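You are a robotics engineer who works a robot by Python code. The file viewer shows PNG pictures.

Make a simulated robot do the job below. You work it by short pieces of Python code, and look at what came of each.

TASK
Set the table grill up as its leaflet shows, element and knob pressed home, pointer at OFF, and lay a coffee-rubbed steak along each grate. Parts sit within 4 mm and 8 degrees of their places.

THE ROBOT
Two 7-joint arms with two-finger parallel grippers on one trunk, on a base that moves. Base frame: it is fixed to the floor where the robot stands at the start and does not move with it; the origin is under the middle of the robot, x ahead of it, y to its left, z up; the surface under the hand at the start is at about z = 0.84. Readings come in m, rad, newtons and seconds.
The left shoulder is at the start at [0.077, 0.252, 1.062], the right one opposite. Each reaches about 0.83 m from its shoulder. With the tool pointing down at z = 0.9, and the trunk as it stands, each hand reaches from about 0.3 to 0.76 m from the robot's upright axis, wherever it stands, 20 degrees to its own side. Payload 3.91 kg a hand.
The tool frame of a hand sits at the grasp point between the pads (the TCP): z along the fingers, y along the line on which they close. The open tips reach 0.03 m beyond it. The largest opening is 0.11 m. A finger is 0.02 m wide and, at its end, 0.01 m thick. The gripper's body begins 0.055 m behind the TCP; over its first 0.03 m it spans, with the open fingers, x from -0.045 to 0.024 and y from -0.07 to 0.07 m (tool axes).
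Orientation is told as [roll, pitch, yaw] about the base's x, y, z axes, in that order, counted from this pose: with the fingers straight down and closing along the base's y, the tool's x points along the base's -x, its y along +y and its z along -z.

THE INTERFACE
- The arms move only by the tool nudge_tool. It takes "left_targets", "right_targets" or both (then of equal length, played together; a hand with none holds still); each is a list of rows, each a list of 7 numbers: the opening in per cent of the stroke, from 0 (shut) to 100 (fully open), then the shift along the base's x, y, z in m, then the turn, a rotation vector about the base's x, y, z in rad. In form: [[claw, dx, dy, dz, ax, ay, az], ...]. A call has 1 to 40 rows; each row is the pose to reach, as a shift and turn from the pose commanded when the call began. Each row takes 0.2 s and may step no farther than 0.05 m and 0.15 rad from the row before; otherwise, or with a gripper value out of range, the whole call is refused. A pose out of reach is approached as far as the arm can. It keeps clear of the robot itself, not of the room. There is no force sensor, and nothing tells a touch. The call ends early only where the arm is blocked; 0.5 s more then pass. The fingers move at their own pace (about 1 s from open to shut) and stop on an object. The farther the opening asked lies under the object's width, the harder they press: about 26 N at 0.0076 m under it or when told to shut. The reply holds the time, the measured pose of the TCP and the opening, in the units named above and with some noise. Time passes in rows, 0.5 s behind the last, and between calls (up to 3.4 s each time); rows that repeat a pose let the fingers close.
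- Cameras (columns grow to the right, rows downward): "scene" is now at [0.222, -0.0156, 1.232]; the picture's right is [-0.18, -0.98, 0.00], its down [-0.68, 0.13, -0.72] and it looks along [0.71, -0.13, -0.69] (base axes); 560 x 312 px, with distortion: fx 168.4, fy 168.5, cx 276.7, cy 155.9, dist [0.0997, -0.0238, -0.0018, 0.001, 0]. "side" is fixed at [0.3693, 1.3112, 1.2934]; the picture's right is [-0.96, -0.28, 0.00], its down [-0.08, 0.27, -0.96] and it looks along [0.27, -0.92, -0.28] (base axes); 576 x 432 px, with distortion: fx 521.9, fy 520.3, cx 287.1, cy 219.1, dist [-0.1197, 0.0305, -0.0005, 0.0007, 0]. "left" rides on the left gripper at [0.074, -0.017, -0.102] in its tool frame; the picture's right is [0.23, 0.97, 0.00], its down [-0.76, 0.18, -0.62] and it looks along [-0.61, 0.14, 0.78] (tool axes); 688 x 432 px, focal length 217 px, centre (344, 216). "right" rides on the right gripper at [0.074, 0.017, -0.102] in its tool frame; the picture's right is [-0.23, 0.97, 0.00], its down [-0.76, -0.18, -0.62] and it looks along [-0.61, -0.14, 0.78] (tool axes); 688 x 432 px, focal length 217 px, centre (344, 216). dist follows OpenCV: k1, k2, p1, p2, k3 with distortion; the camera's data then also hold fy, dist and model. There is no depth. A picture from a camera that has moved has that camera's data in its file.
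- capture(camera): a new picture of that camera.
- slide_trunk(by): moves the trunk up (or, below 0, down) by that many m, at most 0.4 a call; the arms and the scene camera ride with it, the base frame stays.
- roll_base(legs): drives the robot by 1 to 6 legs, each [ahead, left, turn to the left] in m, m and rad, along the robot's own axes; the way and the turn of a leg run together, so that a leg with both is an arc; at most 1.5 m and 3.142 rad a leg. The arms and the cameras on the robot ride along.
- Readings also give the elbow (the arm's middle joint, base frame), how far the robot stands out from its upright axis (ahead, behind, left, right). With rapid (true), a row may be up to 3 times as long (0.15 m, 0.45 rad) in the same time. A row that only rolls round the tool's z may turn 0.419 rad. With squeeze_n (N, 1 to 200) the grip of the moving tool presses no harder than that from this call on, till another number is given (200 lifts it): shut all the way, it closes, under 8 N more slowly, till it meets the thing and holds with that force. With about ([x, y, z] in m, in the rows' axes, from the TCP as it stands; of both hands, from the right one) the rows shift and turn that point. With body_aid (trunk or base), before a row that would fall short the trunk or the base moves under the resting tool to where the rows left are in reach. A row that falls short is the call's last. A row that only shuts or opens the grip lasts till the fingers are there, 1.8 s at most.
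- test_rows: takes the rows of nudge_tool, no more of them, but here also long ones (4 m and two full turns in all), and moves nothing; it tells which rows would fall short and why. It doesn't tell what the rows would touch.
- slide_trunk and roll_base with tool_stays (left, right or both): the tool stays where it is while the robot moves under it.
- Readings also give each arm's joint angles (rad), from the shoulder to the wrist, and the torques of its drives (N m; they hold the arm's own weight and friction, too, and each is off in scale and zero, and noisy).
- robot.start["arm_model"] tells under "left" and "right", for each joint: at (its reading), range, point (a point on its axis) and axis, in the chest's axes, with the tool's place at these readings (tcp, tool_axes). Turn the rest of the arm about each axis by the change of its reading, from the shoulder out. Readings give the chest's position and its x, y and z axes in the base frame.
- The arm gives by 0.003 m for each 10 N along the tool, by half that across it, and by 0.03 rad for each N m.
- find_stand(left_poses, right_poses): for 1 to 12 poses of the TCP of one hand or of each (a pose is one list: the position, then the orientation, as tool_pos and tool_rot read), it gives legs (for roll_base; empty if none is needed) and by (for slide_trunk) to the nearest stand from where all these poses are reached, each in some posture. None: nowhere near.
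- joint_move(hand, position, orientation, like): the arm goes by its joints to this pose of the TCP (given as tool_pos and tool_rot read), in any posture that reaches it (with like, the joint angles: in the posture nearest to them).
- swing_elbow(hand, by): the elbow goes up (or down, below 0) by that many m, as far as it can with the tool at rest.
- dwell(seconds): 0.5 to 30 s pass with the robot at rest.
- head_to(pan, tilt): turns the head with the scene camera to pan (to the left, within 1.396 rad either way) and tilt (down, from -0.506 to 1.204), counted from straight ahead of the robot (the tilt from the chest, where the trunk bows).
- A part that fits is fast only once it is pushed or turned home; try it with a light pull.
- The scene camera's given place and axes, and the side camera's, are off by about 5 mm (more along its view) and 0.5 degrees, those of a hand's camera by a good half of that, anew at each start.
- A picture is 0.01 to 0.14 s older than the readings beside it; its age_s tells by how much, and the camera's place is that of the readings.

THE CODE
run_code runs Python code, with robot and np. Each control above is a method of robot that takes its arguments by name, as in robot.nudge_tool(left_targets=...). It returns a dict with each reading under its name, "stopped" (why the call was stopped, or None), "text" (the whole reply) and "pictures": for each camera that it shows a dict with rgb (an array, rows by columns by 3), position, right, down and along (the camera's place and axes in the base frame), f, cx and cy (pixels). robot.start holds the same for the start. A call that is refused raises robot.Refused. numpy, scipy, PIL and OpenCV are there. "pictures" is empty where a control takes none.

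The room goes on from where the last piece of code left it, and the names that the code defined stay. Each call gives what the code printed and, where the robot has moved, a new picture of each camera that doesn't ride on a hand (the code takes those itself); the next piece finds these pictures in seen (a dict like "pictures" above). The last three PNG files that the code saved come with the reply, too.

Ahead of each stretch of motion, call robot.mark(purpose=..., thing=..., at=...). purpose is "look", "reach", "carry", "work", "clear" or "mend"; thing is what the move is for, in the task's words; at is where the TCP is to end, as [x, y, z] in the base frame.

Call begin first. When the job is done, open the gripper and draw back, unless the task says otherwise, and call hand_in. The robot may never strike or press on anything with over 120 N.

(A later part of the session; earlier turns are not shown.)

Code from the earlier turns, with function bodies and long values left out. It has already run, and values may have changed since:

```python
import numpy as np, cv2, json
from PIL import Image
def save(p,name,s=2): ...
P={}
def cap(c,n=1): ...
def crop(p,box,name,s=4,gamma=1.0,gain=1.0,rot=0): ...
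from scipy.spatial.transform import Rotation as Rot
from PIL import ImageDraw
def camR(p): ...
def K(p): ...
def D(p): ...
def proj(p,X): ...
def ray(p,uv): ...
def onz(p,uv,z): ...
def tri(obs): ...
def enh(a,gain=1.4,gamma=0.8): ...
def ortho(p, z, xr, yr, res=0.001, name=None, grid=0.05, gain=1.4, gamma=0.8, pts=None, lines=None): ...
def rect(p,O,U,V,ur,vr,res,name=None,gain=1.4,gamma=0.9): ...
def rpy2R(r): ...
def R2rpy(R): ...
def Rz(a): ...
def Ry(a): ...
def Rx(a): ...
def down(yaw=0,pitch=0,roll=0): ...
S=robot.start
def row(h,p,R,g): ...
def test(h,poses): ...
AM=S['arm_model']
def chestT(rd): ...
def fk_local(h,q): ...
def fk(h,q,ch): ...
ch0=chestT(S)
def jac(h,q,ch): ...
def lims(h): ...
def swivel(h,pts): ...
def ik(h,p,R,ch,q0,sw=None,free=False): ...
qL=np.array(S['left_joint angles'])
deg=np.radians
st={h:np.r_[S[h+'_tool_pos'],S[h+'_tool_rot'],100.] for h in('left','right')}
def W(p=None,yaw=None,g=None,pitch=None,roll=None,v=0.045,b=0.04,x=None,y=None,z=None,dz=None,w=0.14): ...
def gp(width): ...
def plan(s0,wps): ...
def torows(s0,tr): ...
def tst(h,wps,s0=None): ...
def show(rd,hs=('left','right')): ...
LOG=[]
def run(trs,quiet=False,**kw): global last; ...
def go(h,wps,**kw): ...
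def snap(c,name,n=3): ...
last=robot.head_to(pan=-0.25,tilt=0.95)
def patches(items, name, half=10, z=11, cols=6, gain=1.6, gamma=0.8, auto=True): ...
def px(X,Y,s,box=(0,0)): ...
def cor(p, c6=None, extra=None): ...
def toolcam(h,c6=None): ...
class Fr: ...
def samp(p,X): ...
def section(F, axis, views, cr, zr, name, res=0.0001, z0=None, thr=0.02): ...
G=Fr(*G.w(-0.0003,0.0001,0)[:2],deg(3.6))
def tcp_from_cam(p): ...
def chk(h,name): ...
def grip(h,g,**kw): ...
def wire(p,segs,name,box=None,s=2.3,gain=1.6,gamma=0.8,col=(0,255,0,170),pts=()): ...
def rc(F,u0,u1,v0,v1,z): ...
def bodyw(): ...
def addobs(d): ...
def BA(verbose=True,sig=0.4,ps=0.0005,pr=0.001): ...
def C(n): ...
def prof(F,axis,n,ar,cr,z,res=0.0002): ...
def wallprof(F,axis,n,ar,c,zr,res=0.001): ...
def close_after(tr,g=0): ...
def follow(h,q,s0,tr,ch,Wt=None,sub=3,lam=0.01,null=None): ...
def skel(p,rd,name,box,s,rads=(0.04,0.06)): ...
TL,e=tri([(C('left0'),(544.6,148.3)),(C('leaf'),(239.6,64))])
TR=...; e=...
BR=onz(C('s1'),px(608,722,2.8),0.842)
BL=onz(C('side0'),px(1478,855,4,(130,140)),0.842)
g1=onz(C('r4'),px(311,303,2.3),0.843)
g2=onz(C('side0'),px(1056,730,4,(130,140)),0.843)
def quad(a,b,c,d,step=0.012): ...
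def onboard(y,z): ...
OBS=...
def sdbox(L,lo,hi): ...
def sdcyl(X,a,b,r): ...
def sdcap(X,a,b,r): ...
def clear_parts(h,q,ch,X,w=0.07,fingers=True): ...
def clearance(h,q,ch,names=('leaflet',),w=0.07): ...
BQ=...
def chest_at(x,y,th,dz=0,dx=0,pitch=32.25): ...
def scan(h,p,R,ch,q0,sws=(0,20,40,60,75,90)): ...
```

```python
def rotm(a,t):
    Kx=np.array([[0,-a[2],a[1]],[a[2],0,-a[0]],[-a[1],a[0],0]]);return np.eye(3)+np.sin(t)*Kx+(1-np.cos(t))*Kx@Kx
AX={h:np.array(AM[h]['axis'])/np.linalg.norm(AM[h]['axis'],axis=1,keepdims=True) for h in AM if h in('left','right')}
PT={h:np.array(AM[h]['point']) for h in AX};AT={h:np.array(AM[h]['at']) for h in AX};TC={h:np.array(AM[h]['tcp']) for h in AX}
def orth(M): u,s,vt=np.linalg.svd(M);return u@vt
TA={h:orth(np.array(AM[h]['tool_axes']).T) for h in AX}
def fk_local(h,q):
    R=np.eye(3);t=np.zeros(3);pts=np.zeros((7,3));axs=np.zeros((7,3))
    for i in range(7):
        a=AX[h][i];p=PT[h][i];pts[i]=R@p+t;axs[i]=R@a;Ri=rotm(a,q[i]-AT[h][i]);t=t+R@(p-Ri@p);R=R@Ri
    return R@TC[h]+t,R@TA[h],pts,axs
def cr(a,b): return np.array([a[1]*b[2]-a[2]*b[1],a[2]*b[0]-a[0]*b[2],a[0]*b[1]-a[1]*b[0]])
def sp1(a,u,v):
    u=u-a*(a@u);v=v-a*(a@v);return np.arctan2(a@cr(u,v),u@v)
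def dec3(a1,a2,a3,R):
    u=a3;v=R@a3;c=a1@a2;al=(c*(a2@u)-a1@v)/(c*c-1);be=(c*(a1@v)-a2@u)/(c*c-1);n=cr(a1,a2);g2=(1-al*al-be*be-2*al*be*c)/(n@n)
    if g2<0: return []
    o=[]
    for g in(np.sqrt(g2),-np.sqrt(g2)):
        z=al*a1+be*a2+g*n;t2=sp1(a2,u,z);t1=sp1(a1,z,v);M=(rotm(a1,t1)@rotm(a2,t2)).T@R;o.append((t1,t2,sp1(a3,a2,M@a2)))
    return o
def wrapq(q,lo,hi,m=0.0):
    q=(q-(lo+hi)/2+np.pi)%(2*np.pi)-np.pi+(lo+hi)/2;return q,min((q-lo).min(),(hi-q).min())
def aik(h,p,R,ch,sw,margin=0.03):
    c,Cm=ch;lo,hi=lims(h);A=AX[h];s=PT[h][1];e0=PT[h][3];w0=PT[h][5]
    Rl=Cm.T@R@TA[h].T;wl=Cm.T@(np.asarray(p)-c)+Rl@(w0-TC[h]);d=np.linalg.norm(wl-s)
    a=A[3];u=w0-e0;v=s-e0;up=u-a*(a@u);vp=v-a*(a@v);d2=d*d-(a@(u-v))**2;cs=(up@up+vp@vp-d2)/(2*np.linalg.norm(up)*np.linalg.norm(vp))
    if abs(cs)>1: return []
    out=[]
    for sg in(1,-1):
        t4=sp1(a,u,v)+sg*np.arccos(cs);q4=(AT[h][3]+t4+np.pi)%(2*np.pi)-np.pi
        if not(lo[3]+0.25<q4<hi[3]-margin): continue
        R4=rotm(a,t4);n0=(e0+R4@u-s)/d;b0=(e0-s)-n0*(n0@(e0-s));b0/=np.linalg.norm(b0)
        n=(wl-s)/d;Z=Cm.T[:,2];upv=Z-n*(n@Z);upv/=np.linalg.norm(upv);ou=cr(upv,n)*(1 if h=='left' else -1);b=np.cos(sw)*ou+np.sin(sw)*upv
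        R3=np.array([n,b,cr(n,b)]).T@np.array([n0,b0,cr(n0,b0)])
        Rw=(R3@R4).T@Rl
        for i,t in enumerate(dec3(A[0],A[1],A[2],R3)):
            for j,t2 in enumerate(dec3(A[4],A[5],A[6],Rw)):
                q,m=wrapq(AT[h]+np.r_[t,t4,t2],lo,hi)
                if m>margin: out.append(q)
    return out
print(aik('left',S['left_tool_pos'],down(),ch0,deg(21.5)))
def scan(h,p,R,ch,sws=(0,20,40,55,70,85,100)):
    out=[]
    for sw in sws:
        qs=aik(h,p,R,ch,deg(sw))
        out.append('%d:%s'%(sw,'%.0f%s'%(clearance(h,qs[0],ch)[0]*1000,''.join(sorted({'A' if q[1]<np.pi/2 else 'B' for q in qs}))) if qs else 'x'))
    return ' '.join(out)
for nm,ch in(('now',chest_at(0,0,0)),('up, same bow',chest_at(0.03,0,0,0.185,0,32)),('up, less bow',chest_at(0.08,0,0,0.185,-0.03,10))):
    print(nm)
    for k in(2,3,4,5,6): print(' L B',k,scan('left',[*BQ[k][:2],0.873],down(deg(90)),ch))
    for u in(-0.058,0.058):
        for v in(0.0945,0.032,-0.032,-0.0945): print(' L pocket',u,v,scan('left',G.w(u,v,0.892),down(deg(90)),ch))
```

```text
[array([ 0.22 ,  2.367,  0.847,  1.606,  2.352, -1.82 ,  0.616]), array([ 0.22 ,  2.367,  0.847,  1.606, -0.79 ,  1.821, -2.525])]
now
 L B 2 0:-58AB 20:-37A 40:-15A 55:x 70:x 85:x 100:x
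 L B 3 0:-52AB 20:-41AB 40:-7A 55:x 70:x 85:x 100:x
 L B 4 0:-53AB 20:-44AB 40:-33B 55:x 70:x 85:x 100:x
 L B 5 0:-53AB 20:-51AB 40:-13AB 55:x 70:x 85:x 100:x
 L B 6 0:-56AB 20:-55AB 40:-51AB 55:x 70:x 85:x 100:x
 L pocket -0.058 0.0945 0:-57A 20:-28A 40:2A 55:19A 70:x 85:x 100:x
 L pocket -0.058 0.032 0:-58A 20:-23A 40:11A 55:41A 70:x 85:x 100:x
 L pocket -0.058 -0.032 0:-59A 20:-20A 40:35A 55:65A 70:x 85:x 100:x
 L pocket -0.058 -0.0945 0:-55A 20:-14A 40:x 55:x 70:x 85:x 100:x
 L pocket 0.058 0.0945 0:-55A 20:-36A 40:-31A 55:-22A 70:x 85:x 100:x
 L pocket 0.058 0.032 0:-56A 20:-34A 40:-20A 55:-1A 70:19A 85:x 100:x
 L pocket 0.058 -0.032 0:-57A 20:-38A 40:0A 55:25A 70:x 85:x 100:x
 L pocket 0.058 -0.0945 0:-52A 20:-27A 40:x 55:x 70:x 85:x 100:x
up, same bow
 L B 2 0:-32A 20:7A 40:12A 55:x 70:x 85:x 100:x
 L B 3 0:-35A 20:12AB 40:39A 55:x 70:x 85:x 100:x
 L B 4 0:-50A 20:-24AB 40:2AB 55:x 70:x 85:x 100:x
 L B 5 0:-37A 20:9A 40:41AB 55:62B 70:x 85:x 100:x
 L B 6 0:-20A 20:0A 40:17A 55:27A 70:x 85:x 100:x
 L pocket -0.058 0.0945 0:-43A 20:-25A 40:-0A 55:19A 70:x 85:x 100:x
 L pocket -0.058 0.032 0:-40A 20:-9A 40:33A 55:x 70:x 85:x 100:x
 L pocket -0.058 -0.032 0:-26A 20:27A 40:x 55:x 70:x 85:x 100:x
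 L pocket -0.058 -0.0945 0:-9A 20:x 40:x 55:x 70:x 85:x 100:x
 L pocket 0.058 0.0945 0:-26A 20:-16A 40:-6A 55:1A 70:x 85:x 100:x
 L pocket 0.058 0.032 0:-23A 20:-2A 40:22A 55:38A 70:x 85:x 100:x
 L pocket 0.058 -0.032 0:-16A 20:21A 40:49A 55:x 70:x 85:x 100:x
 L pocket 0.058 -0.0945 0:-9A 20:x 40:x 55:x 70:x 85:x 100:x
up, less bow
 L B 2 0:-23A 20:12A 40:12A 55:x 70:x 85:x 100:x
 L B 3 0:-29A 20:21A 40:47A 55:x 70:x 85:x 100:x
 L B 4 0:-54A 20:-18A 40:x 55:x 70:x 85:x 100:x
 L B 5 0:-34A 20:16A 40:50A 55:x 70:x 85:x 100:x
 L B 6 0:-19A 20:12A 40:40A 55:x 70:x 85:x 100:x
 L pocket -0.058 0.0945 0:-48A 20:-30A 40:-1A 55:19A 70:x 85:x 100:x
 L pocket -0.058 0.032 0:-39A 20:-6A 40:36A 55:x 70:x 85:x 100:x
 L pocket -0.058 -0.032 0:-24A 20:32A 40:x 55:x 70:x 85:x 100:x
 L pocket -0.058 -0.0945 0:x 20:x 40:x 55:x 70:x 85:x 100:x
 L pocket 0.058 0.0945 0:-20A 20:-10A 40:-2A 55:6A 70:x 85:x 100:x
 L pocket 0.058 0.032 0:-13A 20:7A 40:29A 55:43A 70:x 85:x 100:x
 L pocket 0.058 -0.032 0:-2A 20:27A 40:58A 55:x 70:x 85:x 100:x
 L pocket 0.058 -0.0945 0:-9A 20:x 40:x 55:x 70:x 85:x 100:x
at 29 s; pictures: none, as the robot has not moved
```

```python
robot.mark(purpose="clear", thing="second briquette tray", at=[0.411,-0.155,1.11])
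s=st['right'].copy();s[6]=30;st2=s.copy()
run({'right':np.vstack([s,plan(s,[W(z=0.93,v=0.02,g=45)])])},quiet=True)
last=robot.slide_trunk(by=0.185);print(last['text'])
def sync(hs=('left','right')):
    for h in hs:
        p,R,_,_=fk(h,last[h+'_joint angles'],chestT(last));rp=np.array(last[h+'_tool_rot'],float)
        rp[2]+=2*np.pi*np.round((st[h][5]-rp[2])/(2*np.pi));print(h,'fk',np.round(p,4).tolist(),'read',last[h+'_tool_pos'],np.degrees(rp))
        st[h][:3]=(p+np.array(last[h+'_tool_pos']))/2;st[h][3:6]=rp
sync()
snap('side','side6',4);snap('scene','s6',4);snap('left','l1',6);snap('right','r10',6)
skel(C('side6'),last,'a.png',(360,0,576,432),3)
crop(P['l1'],(0,0,688,432),'b.png',2.3,0.8,1.5)
```

```text
t: 33.6
left_tool_pos: [0.4335, 0.3176, 1.3843]
left_tool_rot: [-0.003, 0.0, 0.004]
left_gripper_width: 0.11
left_joint angles: [-0.297, 2.548, 0.695, 1.365, 2.412, -1.719, 0.424]
left_joint torques: [14.14, 5.72, 6.46, -4.38, -0.02, -0.29, 0.05]
left_elbow: [0.1473, 0.4207, 1.5072]
right_tool_pos: [0.4117, -0.1549, 1.1132]
right_tool_rot: [-0.002, -0.001, -3.077]
right_gripper_width: 0.05
right_joint angles: [1.761, 0.672, -1.485, 1.915, -1.496, 1.663, 1.185]
right_joint torques: [18.18, 1.29, 6.87, 0.6, 0.13, 0.44, -0.02]
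right_elbow: [0.2843, -0.4374, 1.2703]
trunk travel left (down, up): [-0.51, 0.004]
robot x, y, heading: [0.0013, -0.0005, -0.002]
stands out: [0.513, 0.28, 0.502, 0.501]
chest position: [-0.0121, 0.0006, 1.2599]
chest axes: [[0.9898, 0.0, -0.1424], [0.0, 1.0, -0.0001], [0.1424, 0.0, 0.9898]]
head pan, tilt: [-0.248, 0.949]
left fk [0.433, 0.3172, 1.3848] read [0.4335, 0.3176, 1.3843] [-0.172  0.     0.229]
right fk [0.4116, -0.1541, 1.1144] read [0.4117, -0.1549, 1.1132] [  -0.115   -0.057 -176.299]
at 34 s; pictures: scene, side, a.png, b.png
```

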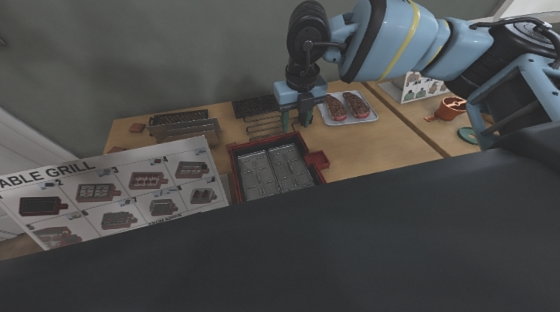

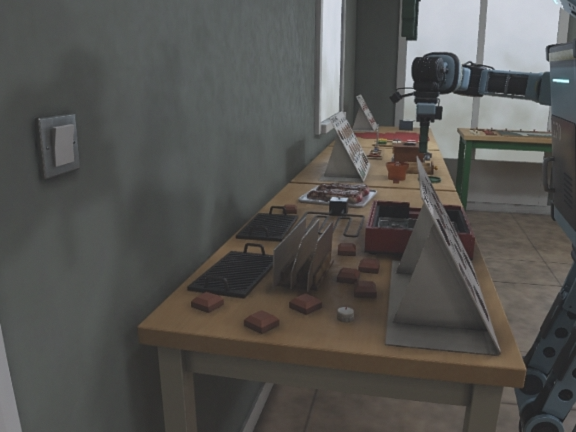

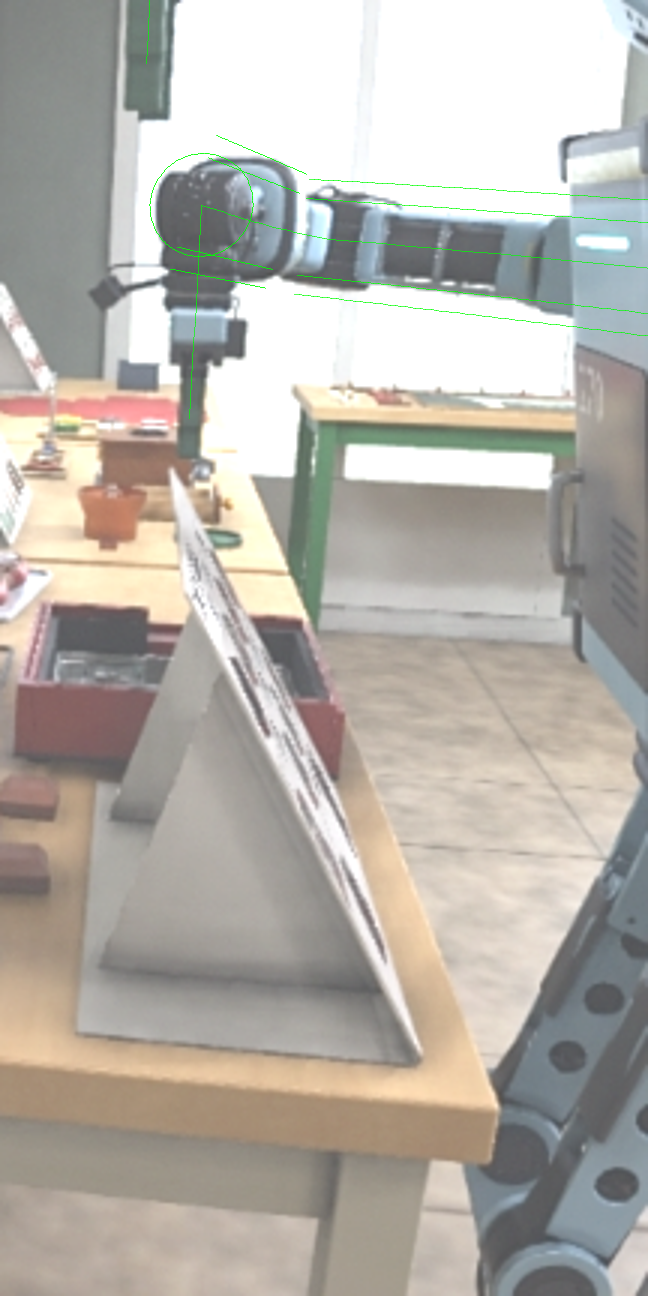

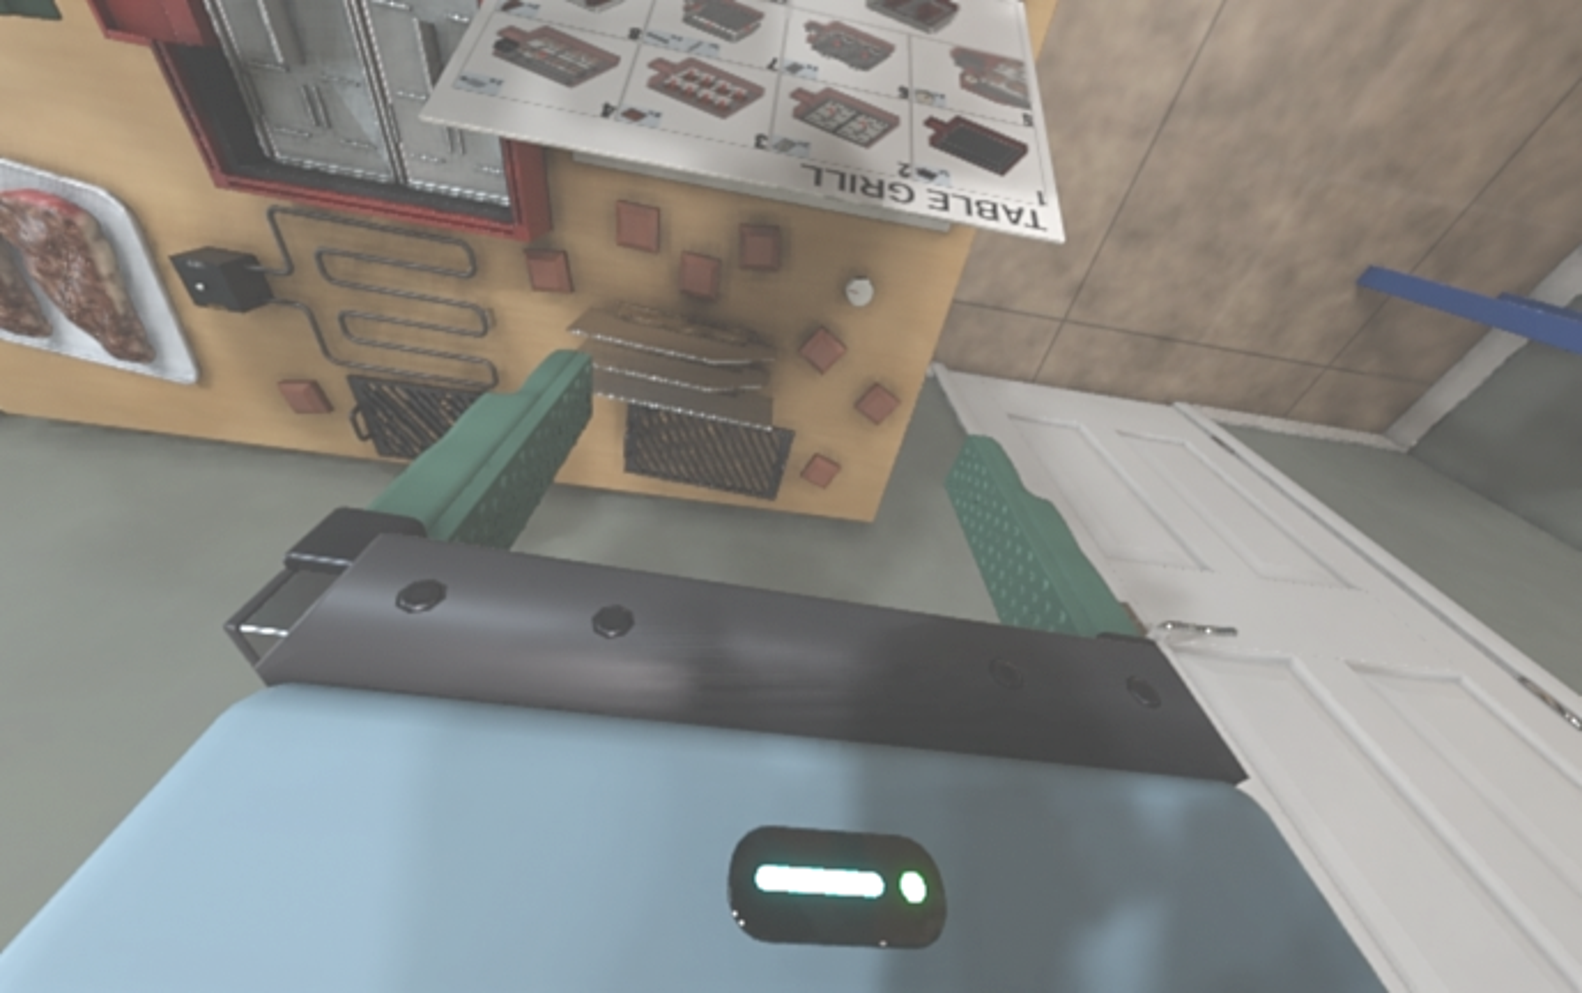

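```python
crop(P['r10'],(0,0,688,432),'a.png',2.3,0.8,1.5)
im=Image.fromarray(enh(P['side6']['rgb'],2.0)).resize((576*4,432*4),Image.BICUBIC);d=ImageDraw.Draw(im,'RGBA');p=C('side6')
for x in np.arange(-0.1,0.31,0.05):
    L=[tuple((proj(p,[x,0.0,z])+0.5)*4) for z in np.arange(0.3,1.5,0.05)];d.line(L,fill=(0,255,255,120)); d.text(L[12],'%.2f'%x,fill=(255,255,0))
for z in np.arange(0.3,1.5,0.1):
    L=[tuple((proj(p,[x,0.0,z])+0.5)*4) for x in np.arange(-0.1,0.31,0.05)];d.line(L,fill=(0,255,255,120)); d.text(L[-1],'%.2f'%z,fill=(255,255,0))
im.crop((1700,400,2304,1728)).save('b.png')
ortho(C('r10'),0.15,(-0.5,0.5),(-0.7,0.6),0.001,'c.png',grid=0.1,gain=1.8)
for nm,uv in(('tabletop front-left',px(1583,918,4,(130,140))),('back-left',px(33,748,4,(130,140)))): print(nm,onz(p,uv,0.84))
```

```text
tabletop front-left [0.203 0.526 0.84 ]
back-left [0.879 0.564 0.84 ]
at 34 s; pictures: a.png, b.png, c.png
```

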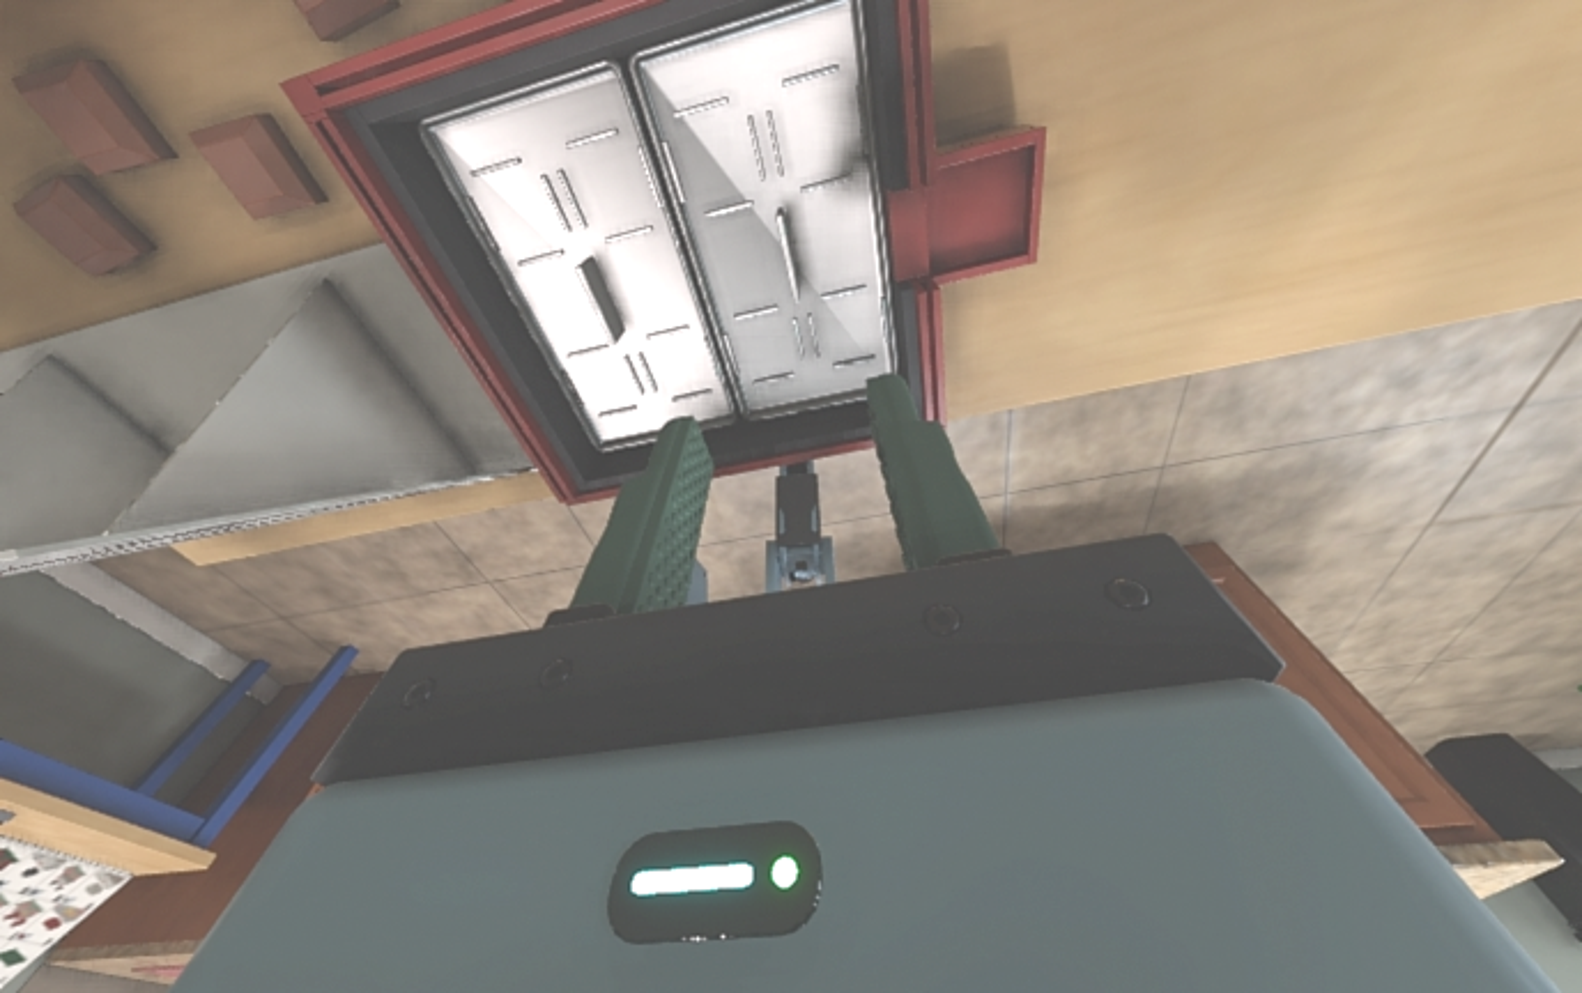

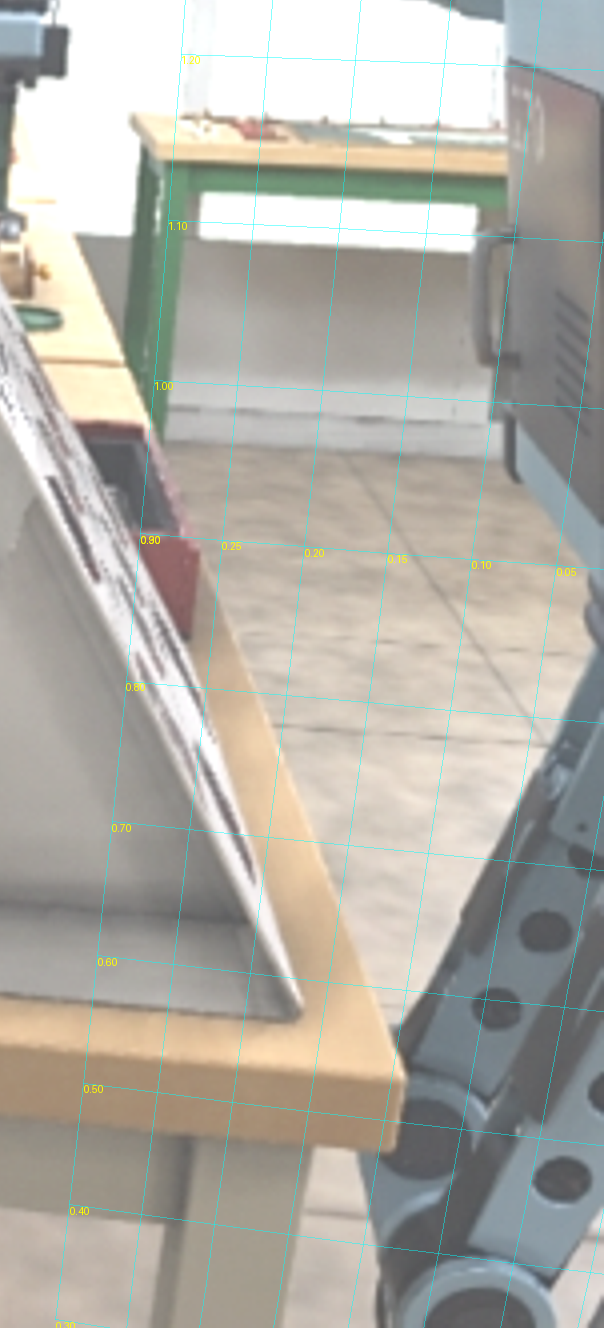

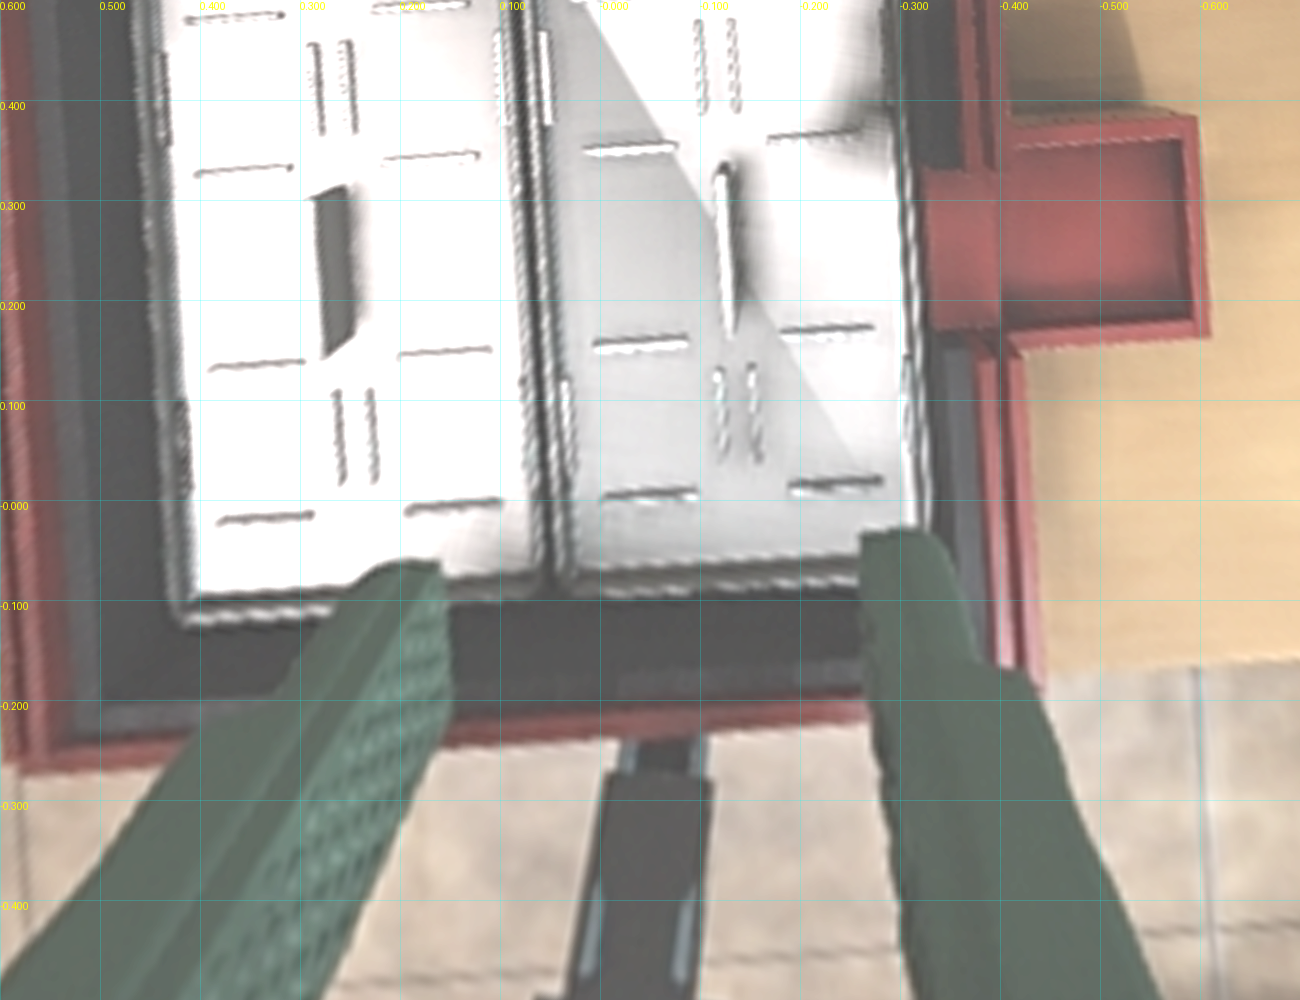

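```python
ims=[ortho(C(n),0.2,(-0.6,0.3),(-0.7,0.6),0.002,None,grid=0.1,gain=1.8) for n in('r1','r2','r4','r10','s1','left0')]
o=Image.new('RGB',(650*2,450*3))
for i,im in enumerate(ims): o.paste(im,((i%2)*650,(i//2)*450))
o.save('a.png')
p=C('side6')
print(onz(p,px(1500,990,4,(130,140)),0.80),onz(p,px(1370,985,4,(130,140)),0.80))
for k in S: 
    if k not in('pictures','arm_model','text'): pass
print({k:(v if k not in('left','right') else None) for k,v in AM.items()})
```

```text
[0.229 0.523 0.8  ] [0.282 0.532 0.8  ]
{'left': None, 'right': None}
at 34 s; pictures: a.png
```

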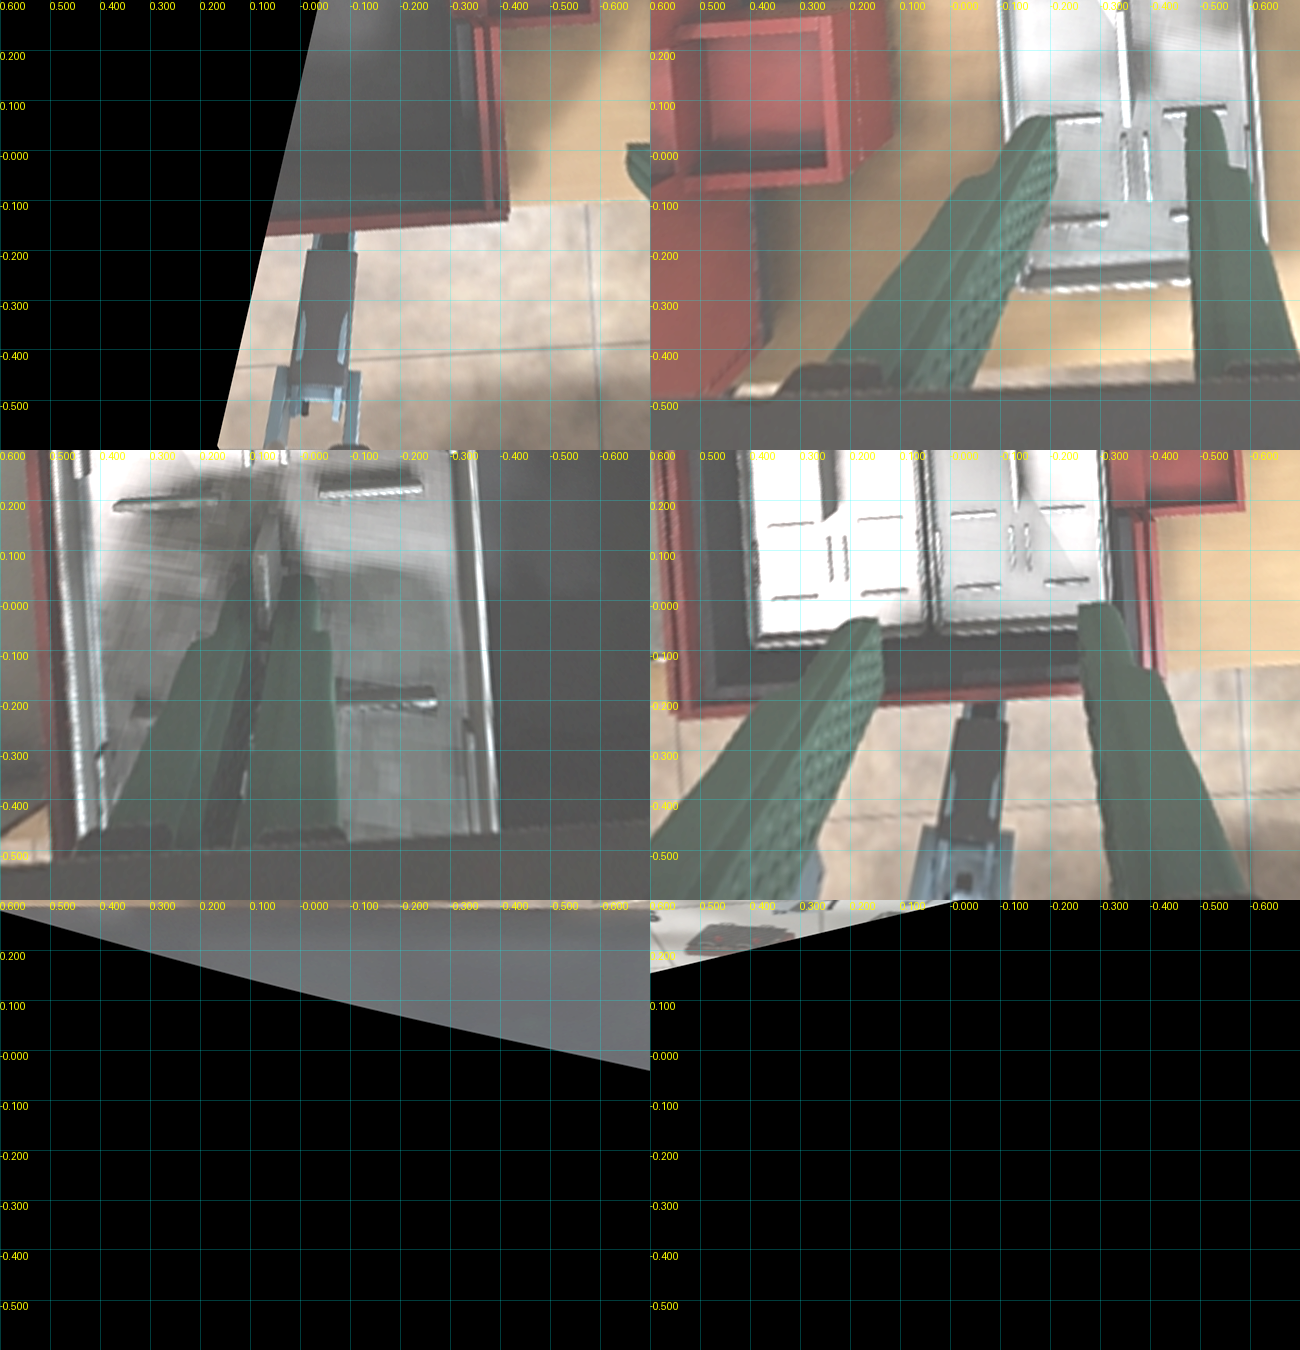

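```python
def chest_up(x,y,th=0): return chest_at(x,y,deg(th),0.187,-0.0735,8.19)
def best(h,p,ch,yaws,tilts=(0,),sws=range(-10,80,10),names=('leaflet','rack'),w=0.07):
    b=(-9,None)
    for yw in yaws:
        for tl in tilts:
            R=down(deg(yw))@Ry(deg(tl));pp=np.array(p)+np.array([0,0,-0.03])-R[:,2]*0.03+np.array([0,0,0.01*abs(np.sin(deg(tl)))])
            for sw in sws:
                qs=[q for q in aik(h,pp,R,ch,deg(sw),0.08) if (q[5]>0)==(h=='right')]
                if not qs: continue
                c=clearance(h,qs[0],ch,names,w)
                if c[0]>b[0]+0.002: b=(c[0],(yw,tl,sw,c[1][0],c[2],''.join(sorted({'A' if q[1]<np.pi/2 else 'B' for q in qs}))))
    return 'x' if b[1] is None else '%.0f %s'%(b[0]*1000,b[1])
BQ[9]=(0.514,0.427,0)
for stand in((0.14,0,0),(0.14,0.15,0),(0.13,0.15,25),(0.13,0.0,-25)):
    ch=chest_up(*stand);print('stand',stand)
    for k in BQ:
        ys=[BQ[k][2]+a for a in(-180,-90,0,90)]
        print('  B',k,'L',best('left',[*BQ[k][:2],0.873],ch,ys),'| R',best('right',[*BQ[k][:2],0.873],ch,ys))
    for u in(-0.058,0.058):
        for v in(0.0945,0.032,-0.032,-0.0945): print('  pocket',u,v,'L',best('left',G.w(u,v,0.892),ch,(-86,94)),'| R',best('right',G.w(u,v,0.892),ch,(-86,94)))
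```

```text
stand (0.14, 0, 0)
  B 1 L 16 (-82, 0, 10, 'r', 'hand', 'A') | R 17 (-82, 0, -10, 'r', 'hand', 'A')
  B 2 L 28 (-178, 0, 40, 'l', 'fore', 'A') | R 13 (-178, 0, -10, 'l', 'fore', 'A')
  B 3 L 28 (-178, 0, 20, 'r', 'cam', 'A') | R x
  B 4 L 1 (-171, 0, 30, 'l', 'fore', 'A') | R x
  B 5 L -3 (59, 0, 20, 'r', 'hand', 'A') | R x
  B 6 L 53 (-207, 0, 40, 'l', 'fore2', 'A') | R x
  B 7 L x | R x
  B 8 L x | R x
  B 9 L 36 (-180, 0, 70, 'l', 'fore', 'B') | R x
  pocket -0.058 0.0945 L 13 (-86, 0, 50, 'l', 'fore', 'A') | R 36 (94, 0, -10, 'l', 'hand', 'A')
  pocket -0.058 0.032 L 18 (-86, 0, 30, 'l', 'fore', 'A') | R 99 (94, 0, -10, 'l', 'hand', 'A')
  pocket -0.058 -0.032 L 10 (-86, 0, 10, 'l', 'fore2', 'A') | R 163 (94, 0, 0, 'l', 'hand', 'A')
  pocket -0.058 -0.0945 L x | R x
  pocket 0.058 0.0945 L 7 (-86, 0, 50, 'l', 'fore', 'A') | R 44 (-86, 0, -10, 'l', 'wrist', 'A')
  pocket 0.058 0.032 L 43 (-86, 0, 50, 'l', 'fore', 'A') | R 89 (-86, 0, -10, 'l', 'cam', 'A')
  pocket 0.058 -0.032 L 49 (-86, 0, 30, 'l', 'fore', 'A') | R 133 (-86, 0, -10, 'l', 'cam', 'A')
  pocket 0.058 -0.0945 L x | R 226 (94, 0, -10, 'l', 'wrist', 'A')
stand (0.14, 0.15, 0)
  B 1 L 16 (-82, 0, 10, 'r', 'hand', 'A') | R 17 (-82, 0, -10, 'r', 'hand', 'A')
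  B 2 L 32 (-178, 0, 10, 'r', 'cam', 'A') | R 25 (-178, 0, 30, 'l', 'fore', 'A')
  B 3 L 28 (-178, 0, 10, 'r', 'cam', 'A') | R 28 (-178, 0, 0, 'r', 'cam', 'A')
  B 4 L 29 (-171, 0, 40, 'l', 'fore', 'A') | R 13 (-171, 0, 20, 'l', 'fore', 'A')
  B 5 L 6 (-211, 0, -10, 'r', 'hand', 'A') | R x
  B 6 L 66 (-117, 0, 20, 'r', 'hand', 'A') | R x
  B 7 L x | R x
  B 8 L x | R x
  B 9 L 28 (-180, 0, 30, 'l', 'fore', 'A') | R x
  pocket -0.058 0.0945 L -46 (-86, 0, 0, 'l', 'fore', 'A') | R 36 (94, 0, 10, 'l', 'hand', 'A')
  pocket -0.058 0.032 L x | R x
  pocket -0.058 -0.032 L x | R x
  pocket -0.058 -0.0945 L x | R 225 (94, 0, -10, 'l', 'hand', 'A')
  pocket 0.058 0.0945 L -13 (-86, 0, 20, 'l', 'fore', 'A') | R 44 (-86, 0, -10, 'l', 'wrist', 'A')
  pocket 0.058 0.032 L x | R 101 (94, 0, -10, 'l', 'hand', 'A')
  pocket 0.058 -0.032 L x | R 164 (94, 0, -10, 'l', 'hand', 'A')
  pocket 0.058 -0.0945 L x | R 226 (94, 0, -10, 'l', 'wrist', 'A')
stand (0.13, 0.15, 25)
  B 1 L x | R 17 (-82, 0, -10, 'r', 'hand', 'A')
  B 2 L -22 (-178, 0, 10, 'l', 'fore', 'A') | R 32 (-178, 0, -10, 'r', 'cam', 'A')
  B 3 L 18 (-178, 0, 40, 'l', 'fore', 'A') | R 28 (-178, 0, -10, 'r', 'cam', 'A')
  B 4 L 2 (-171, 0, 50, 'l', 'fore', 'A') | R 42 (-81, 0, -10, 'l', 'fore', 'A')
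  B 5 L -3 (59, 0, 20, 'r', 'hand', 'A') | R 6 (-211, 0, 0, 'r', 'hand', 'A')
  B 6 L x | R x
  B 7 L x | R x
  B 8 L x | R x
  B 9 L 2 (-180, 0, 40, 'l', 'fore', 'A') | R 45 (-180, 0, 30, 'l', 'fore', 'A')
  pocket -0.058 0.0945 L x | R x
  pocket -0.058 0.032 L x | R x
  pocket -0.058 -0.032 L x | R x
  pocket -0.058 -0.0945 L x | R x
  pocket 0.058 0.0945 L x | R 44 (-86, 0, -10, 'l', 'wrist', 'A')
  pocket 0.058 0.032 L x | R 101 (94, 0, -10, 'l', 'hand', 'A')
  pocket 0.058 -0.032 L x | R 164 (94, 0, -10, 'l', 'hand', 'A')
  pocket 0.058 -0.0945 L x | R 222 (94, 0, -10, 'l', 'upper', 'A')
stand (0.13, 0.0, -25)
  B 1 L 16 (-82, 0, 0, 'r', 'hand', 'A') | R x
  B 2 L 32 (-178, 0, 10, 'r', 'cam', 'A') | R x
  B 3 L 28 (-178, 0, 20, 'r', 'cam', 'A') | R x
  B 4 L 44 (-81, 0, 70, 'r', 'hand', 'B') | R x
  B 5 L -3 (59, 0, 10, 'r', 'hand', 'A') | R x
  B 6 L 65 (-117, 0, 30, 'l', 'fore2', 'A') | R x
  B 7 L 69 (-110, 0, 50, 'l', 'upper', 'A') | R x
  B 8 L x | R x
  B 9 L 45 (-180, 0, 70, 'l', 'fore', 'AB') | R x
  pocket -0.058 0.0945 L 11 (-86, 0, 40, 'l', 'fore', 'A') | R -20 (-86, 0, -10, 'l', 'cam', 'A')
  pocket -0.058 0.032 L 73 (94, 0, 50, 'l', 'fore', 'A') | R 36 (-86, 0, -10, 'l', 'cam', 'A')
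  pocket -0.058 -0.032 L 120 (94, 0, 50, 'l', 'fore', 'A') | R 163 (94, 0, -10, 'l', 'hand', 'A')
  pocket -0.058 -0.0945 L 118 (-86, 0, 40, 'l', 'upper', 'A') | R 225 (94, 0, -10, 'l', 'hand', 'A')
  pocket 0.058 0.0945 L 29 (-86, 0, 40, 'l', 'fore', 'A') | R 44 (-86, 0, -10, 'l', 'wrist', 'A')
  pocket 0.058 0.032 L 60 (-86, 0, 40, 'l', 'fore', 'A') | R 101 (94, 0, -10, 'l', 'hand', 'A')
  pocket 0.058 -0.032 L 111 (-86, 0, 50, 'l', 'fore', 'A') | R 164 (94, 0, -10, 'l', 'hand', 'A')
  pocket 0.058 -0.0945 L 123 (-86, 0, 50, 'l', 'upper', 'A') | R 226 (94, 0, -10, 'l', 'wrist', 'A')
at 34 s; pictures: none, as the robot has not moved
```

```python
I0=Fr(0,0,0)
section(I0,'v',[('left0',(0.18,0.25)),('l1',(0.18,0.25)),('s1',(0.16,0.22)),('s6',(0.18,0.25)),('right0',(0.19,0.25))],(0.58,0.72),(0.83,0.96),'a.png',z0=0.93,thr=0.03)
crop(C('side6'),(265,205,345,300),'b.png',12,0.8,1.7)
ortho(C('l1'),0.93,(0.55,0.75),(0.05,0.42),0.00025,'c.png',grid=0.02,gain=1.8)
```

```text
left0 cam (0.3556,1.3037) 565.5(0.03) 571.6(0.06) 575.4(0.05) 609.5(0.20) 614.0(0.26) 645.7(0.21) 651.0(0.26) 655.8(0.03) 682.3(0.22) 688.3(0.28) 693.8(0.03)
l1 cam (0.3585,1.4881) 564.7(0.03) 578.6(0.04) 583.5(0.03) 588.1(0.05) 610.3(0.16) 615.3(0.21) 620.5(0.07) 646.7(0.17) 652.0(0.18) 682.8(0.17) 688.9(0.23) 695.3(0.04)
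s1 cam (0.2106,1.2159) 563.6(0.06) 621.6(0.07) 652.4(0.06) 658.5(0.12) 688.9(0.09) 696.2(0.12) 717.4(0.14) 733.5(0.07)
s6 cam (0.0887,1.4250) 595.2(0.15) 620.4(0.07) 649.2(0.04) 657.5(0.07) 686.5(0.07) 694.4(0.10) 739.5(0.04)
right0 cam (0.3360,1.2712) 561.7(0.03) 568.0(0.08) 571.0(0.05) 612.9(0.23) 616.5(0.24) 649.3(0.20) 653.2(0.26) 685.8(0.24) 690.4(0.31) 695.6(0.04)
at 34 s; pictures: a.png, b.png, c.png
```

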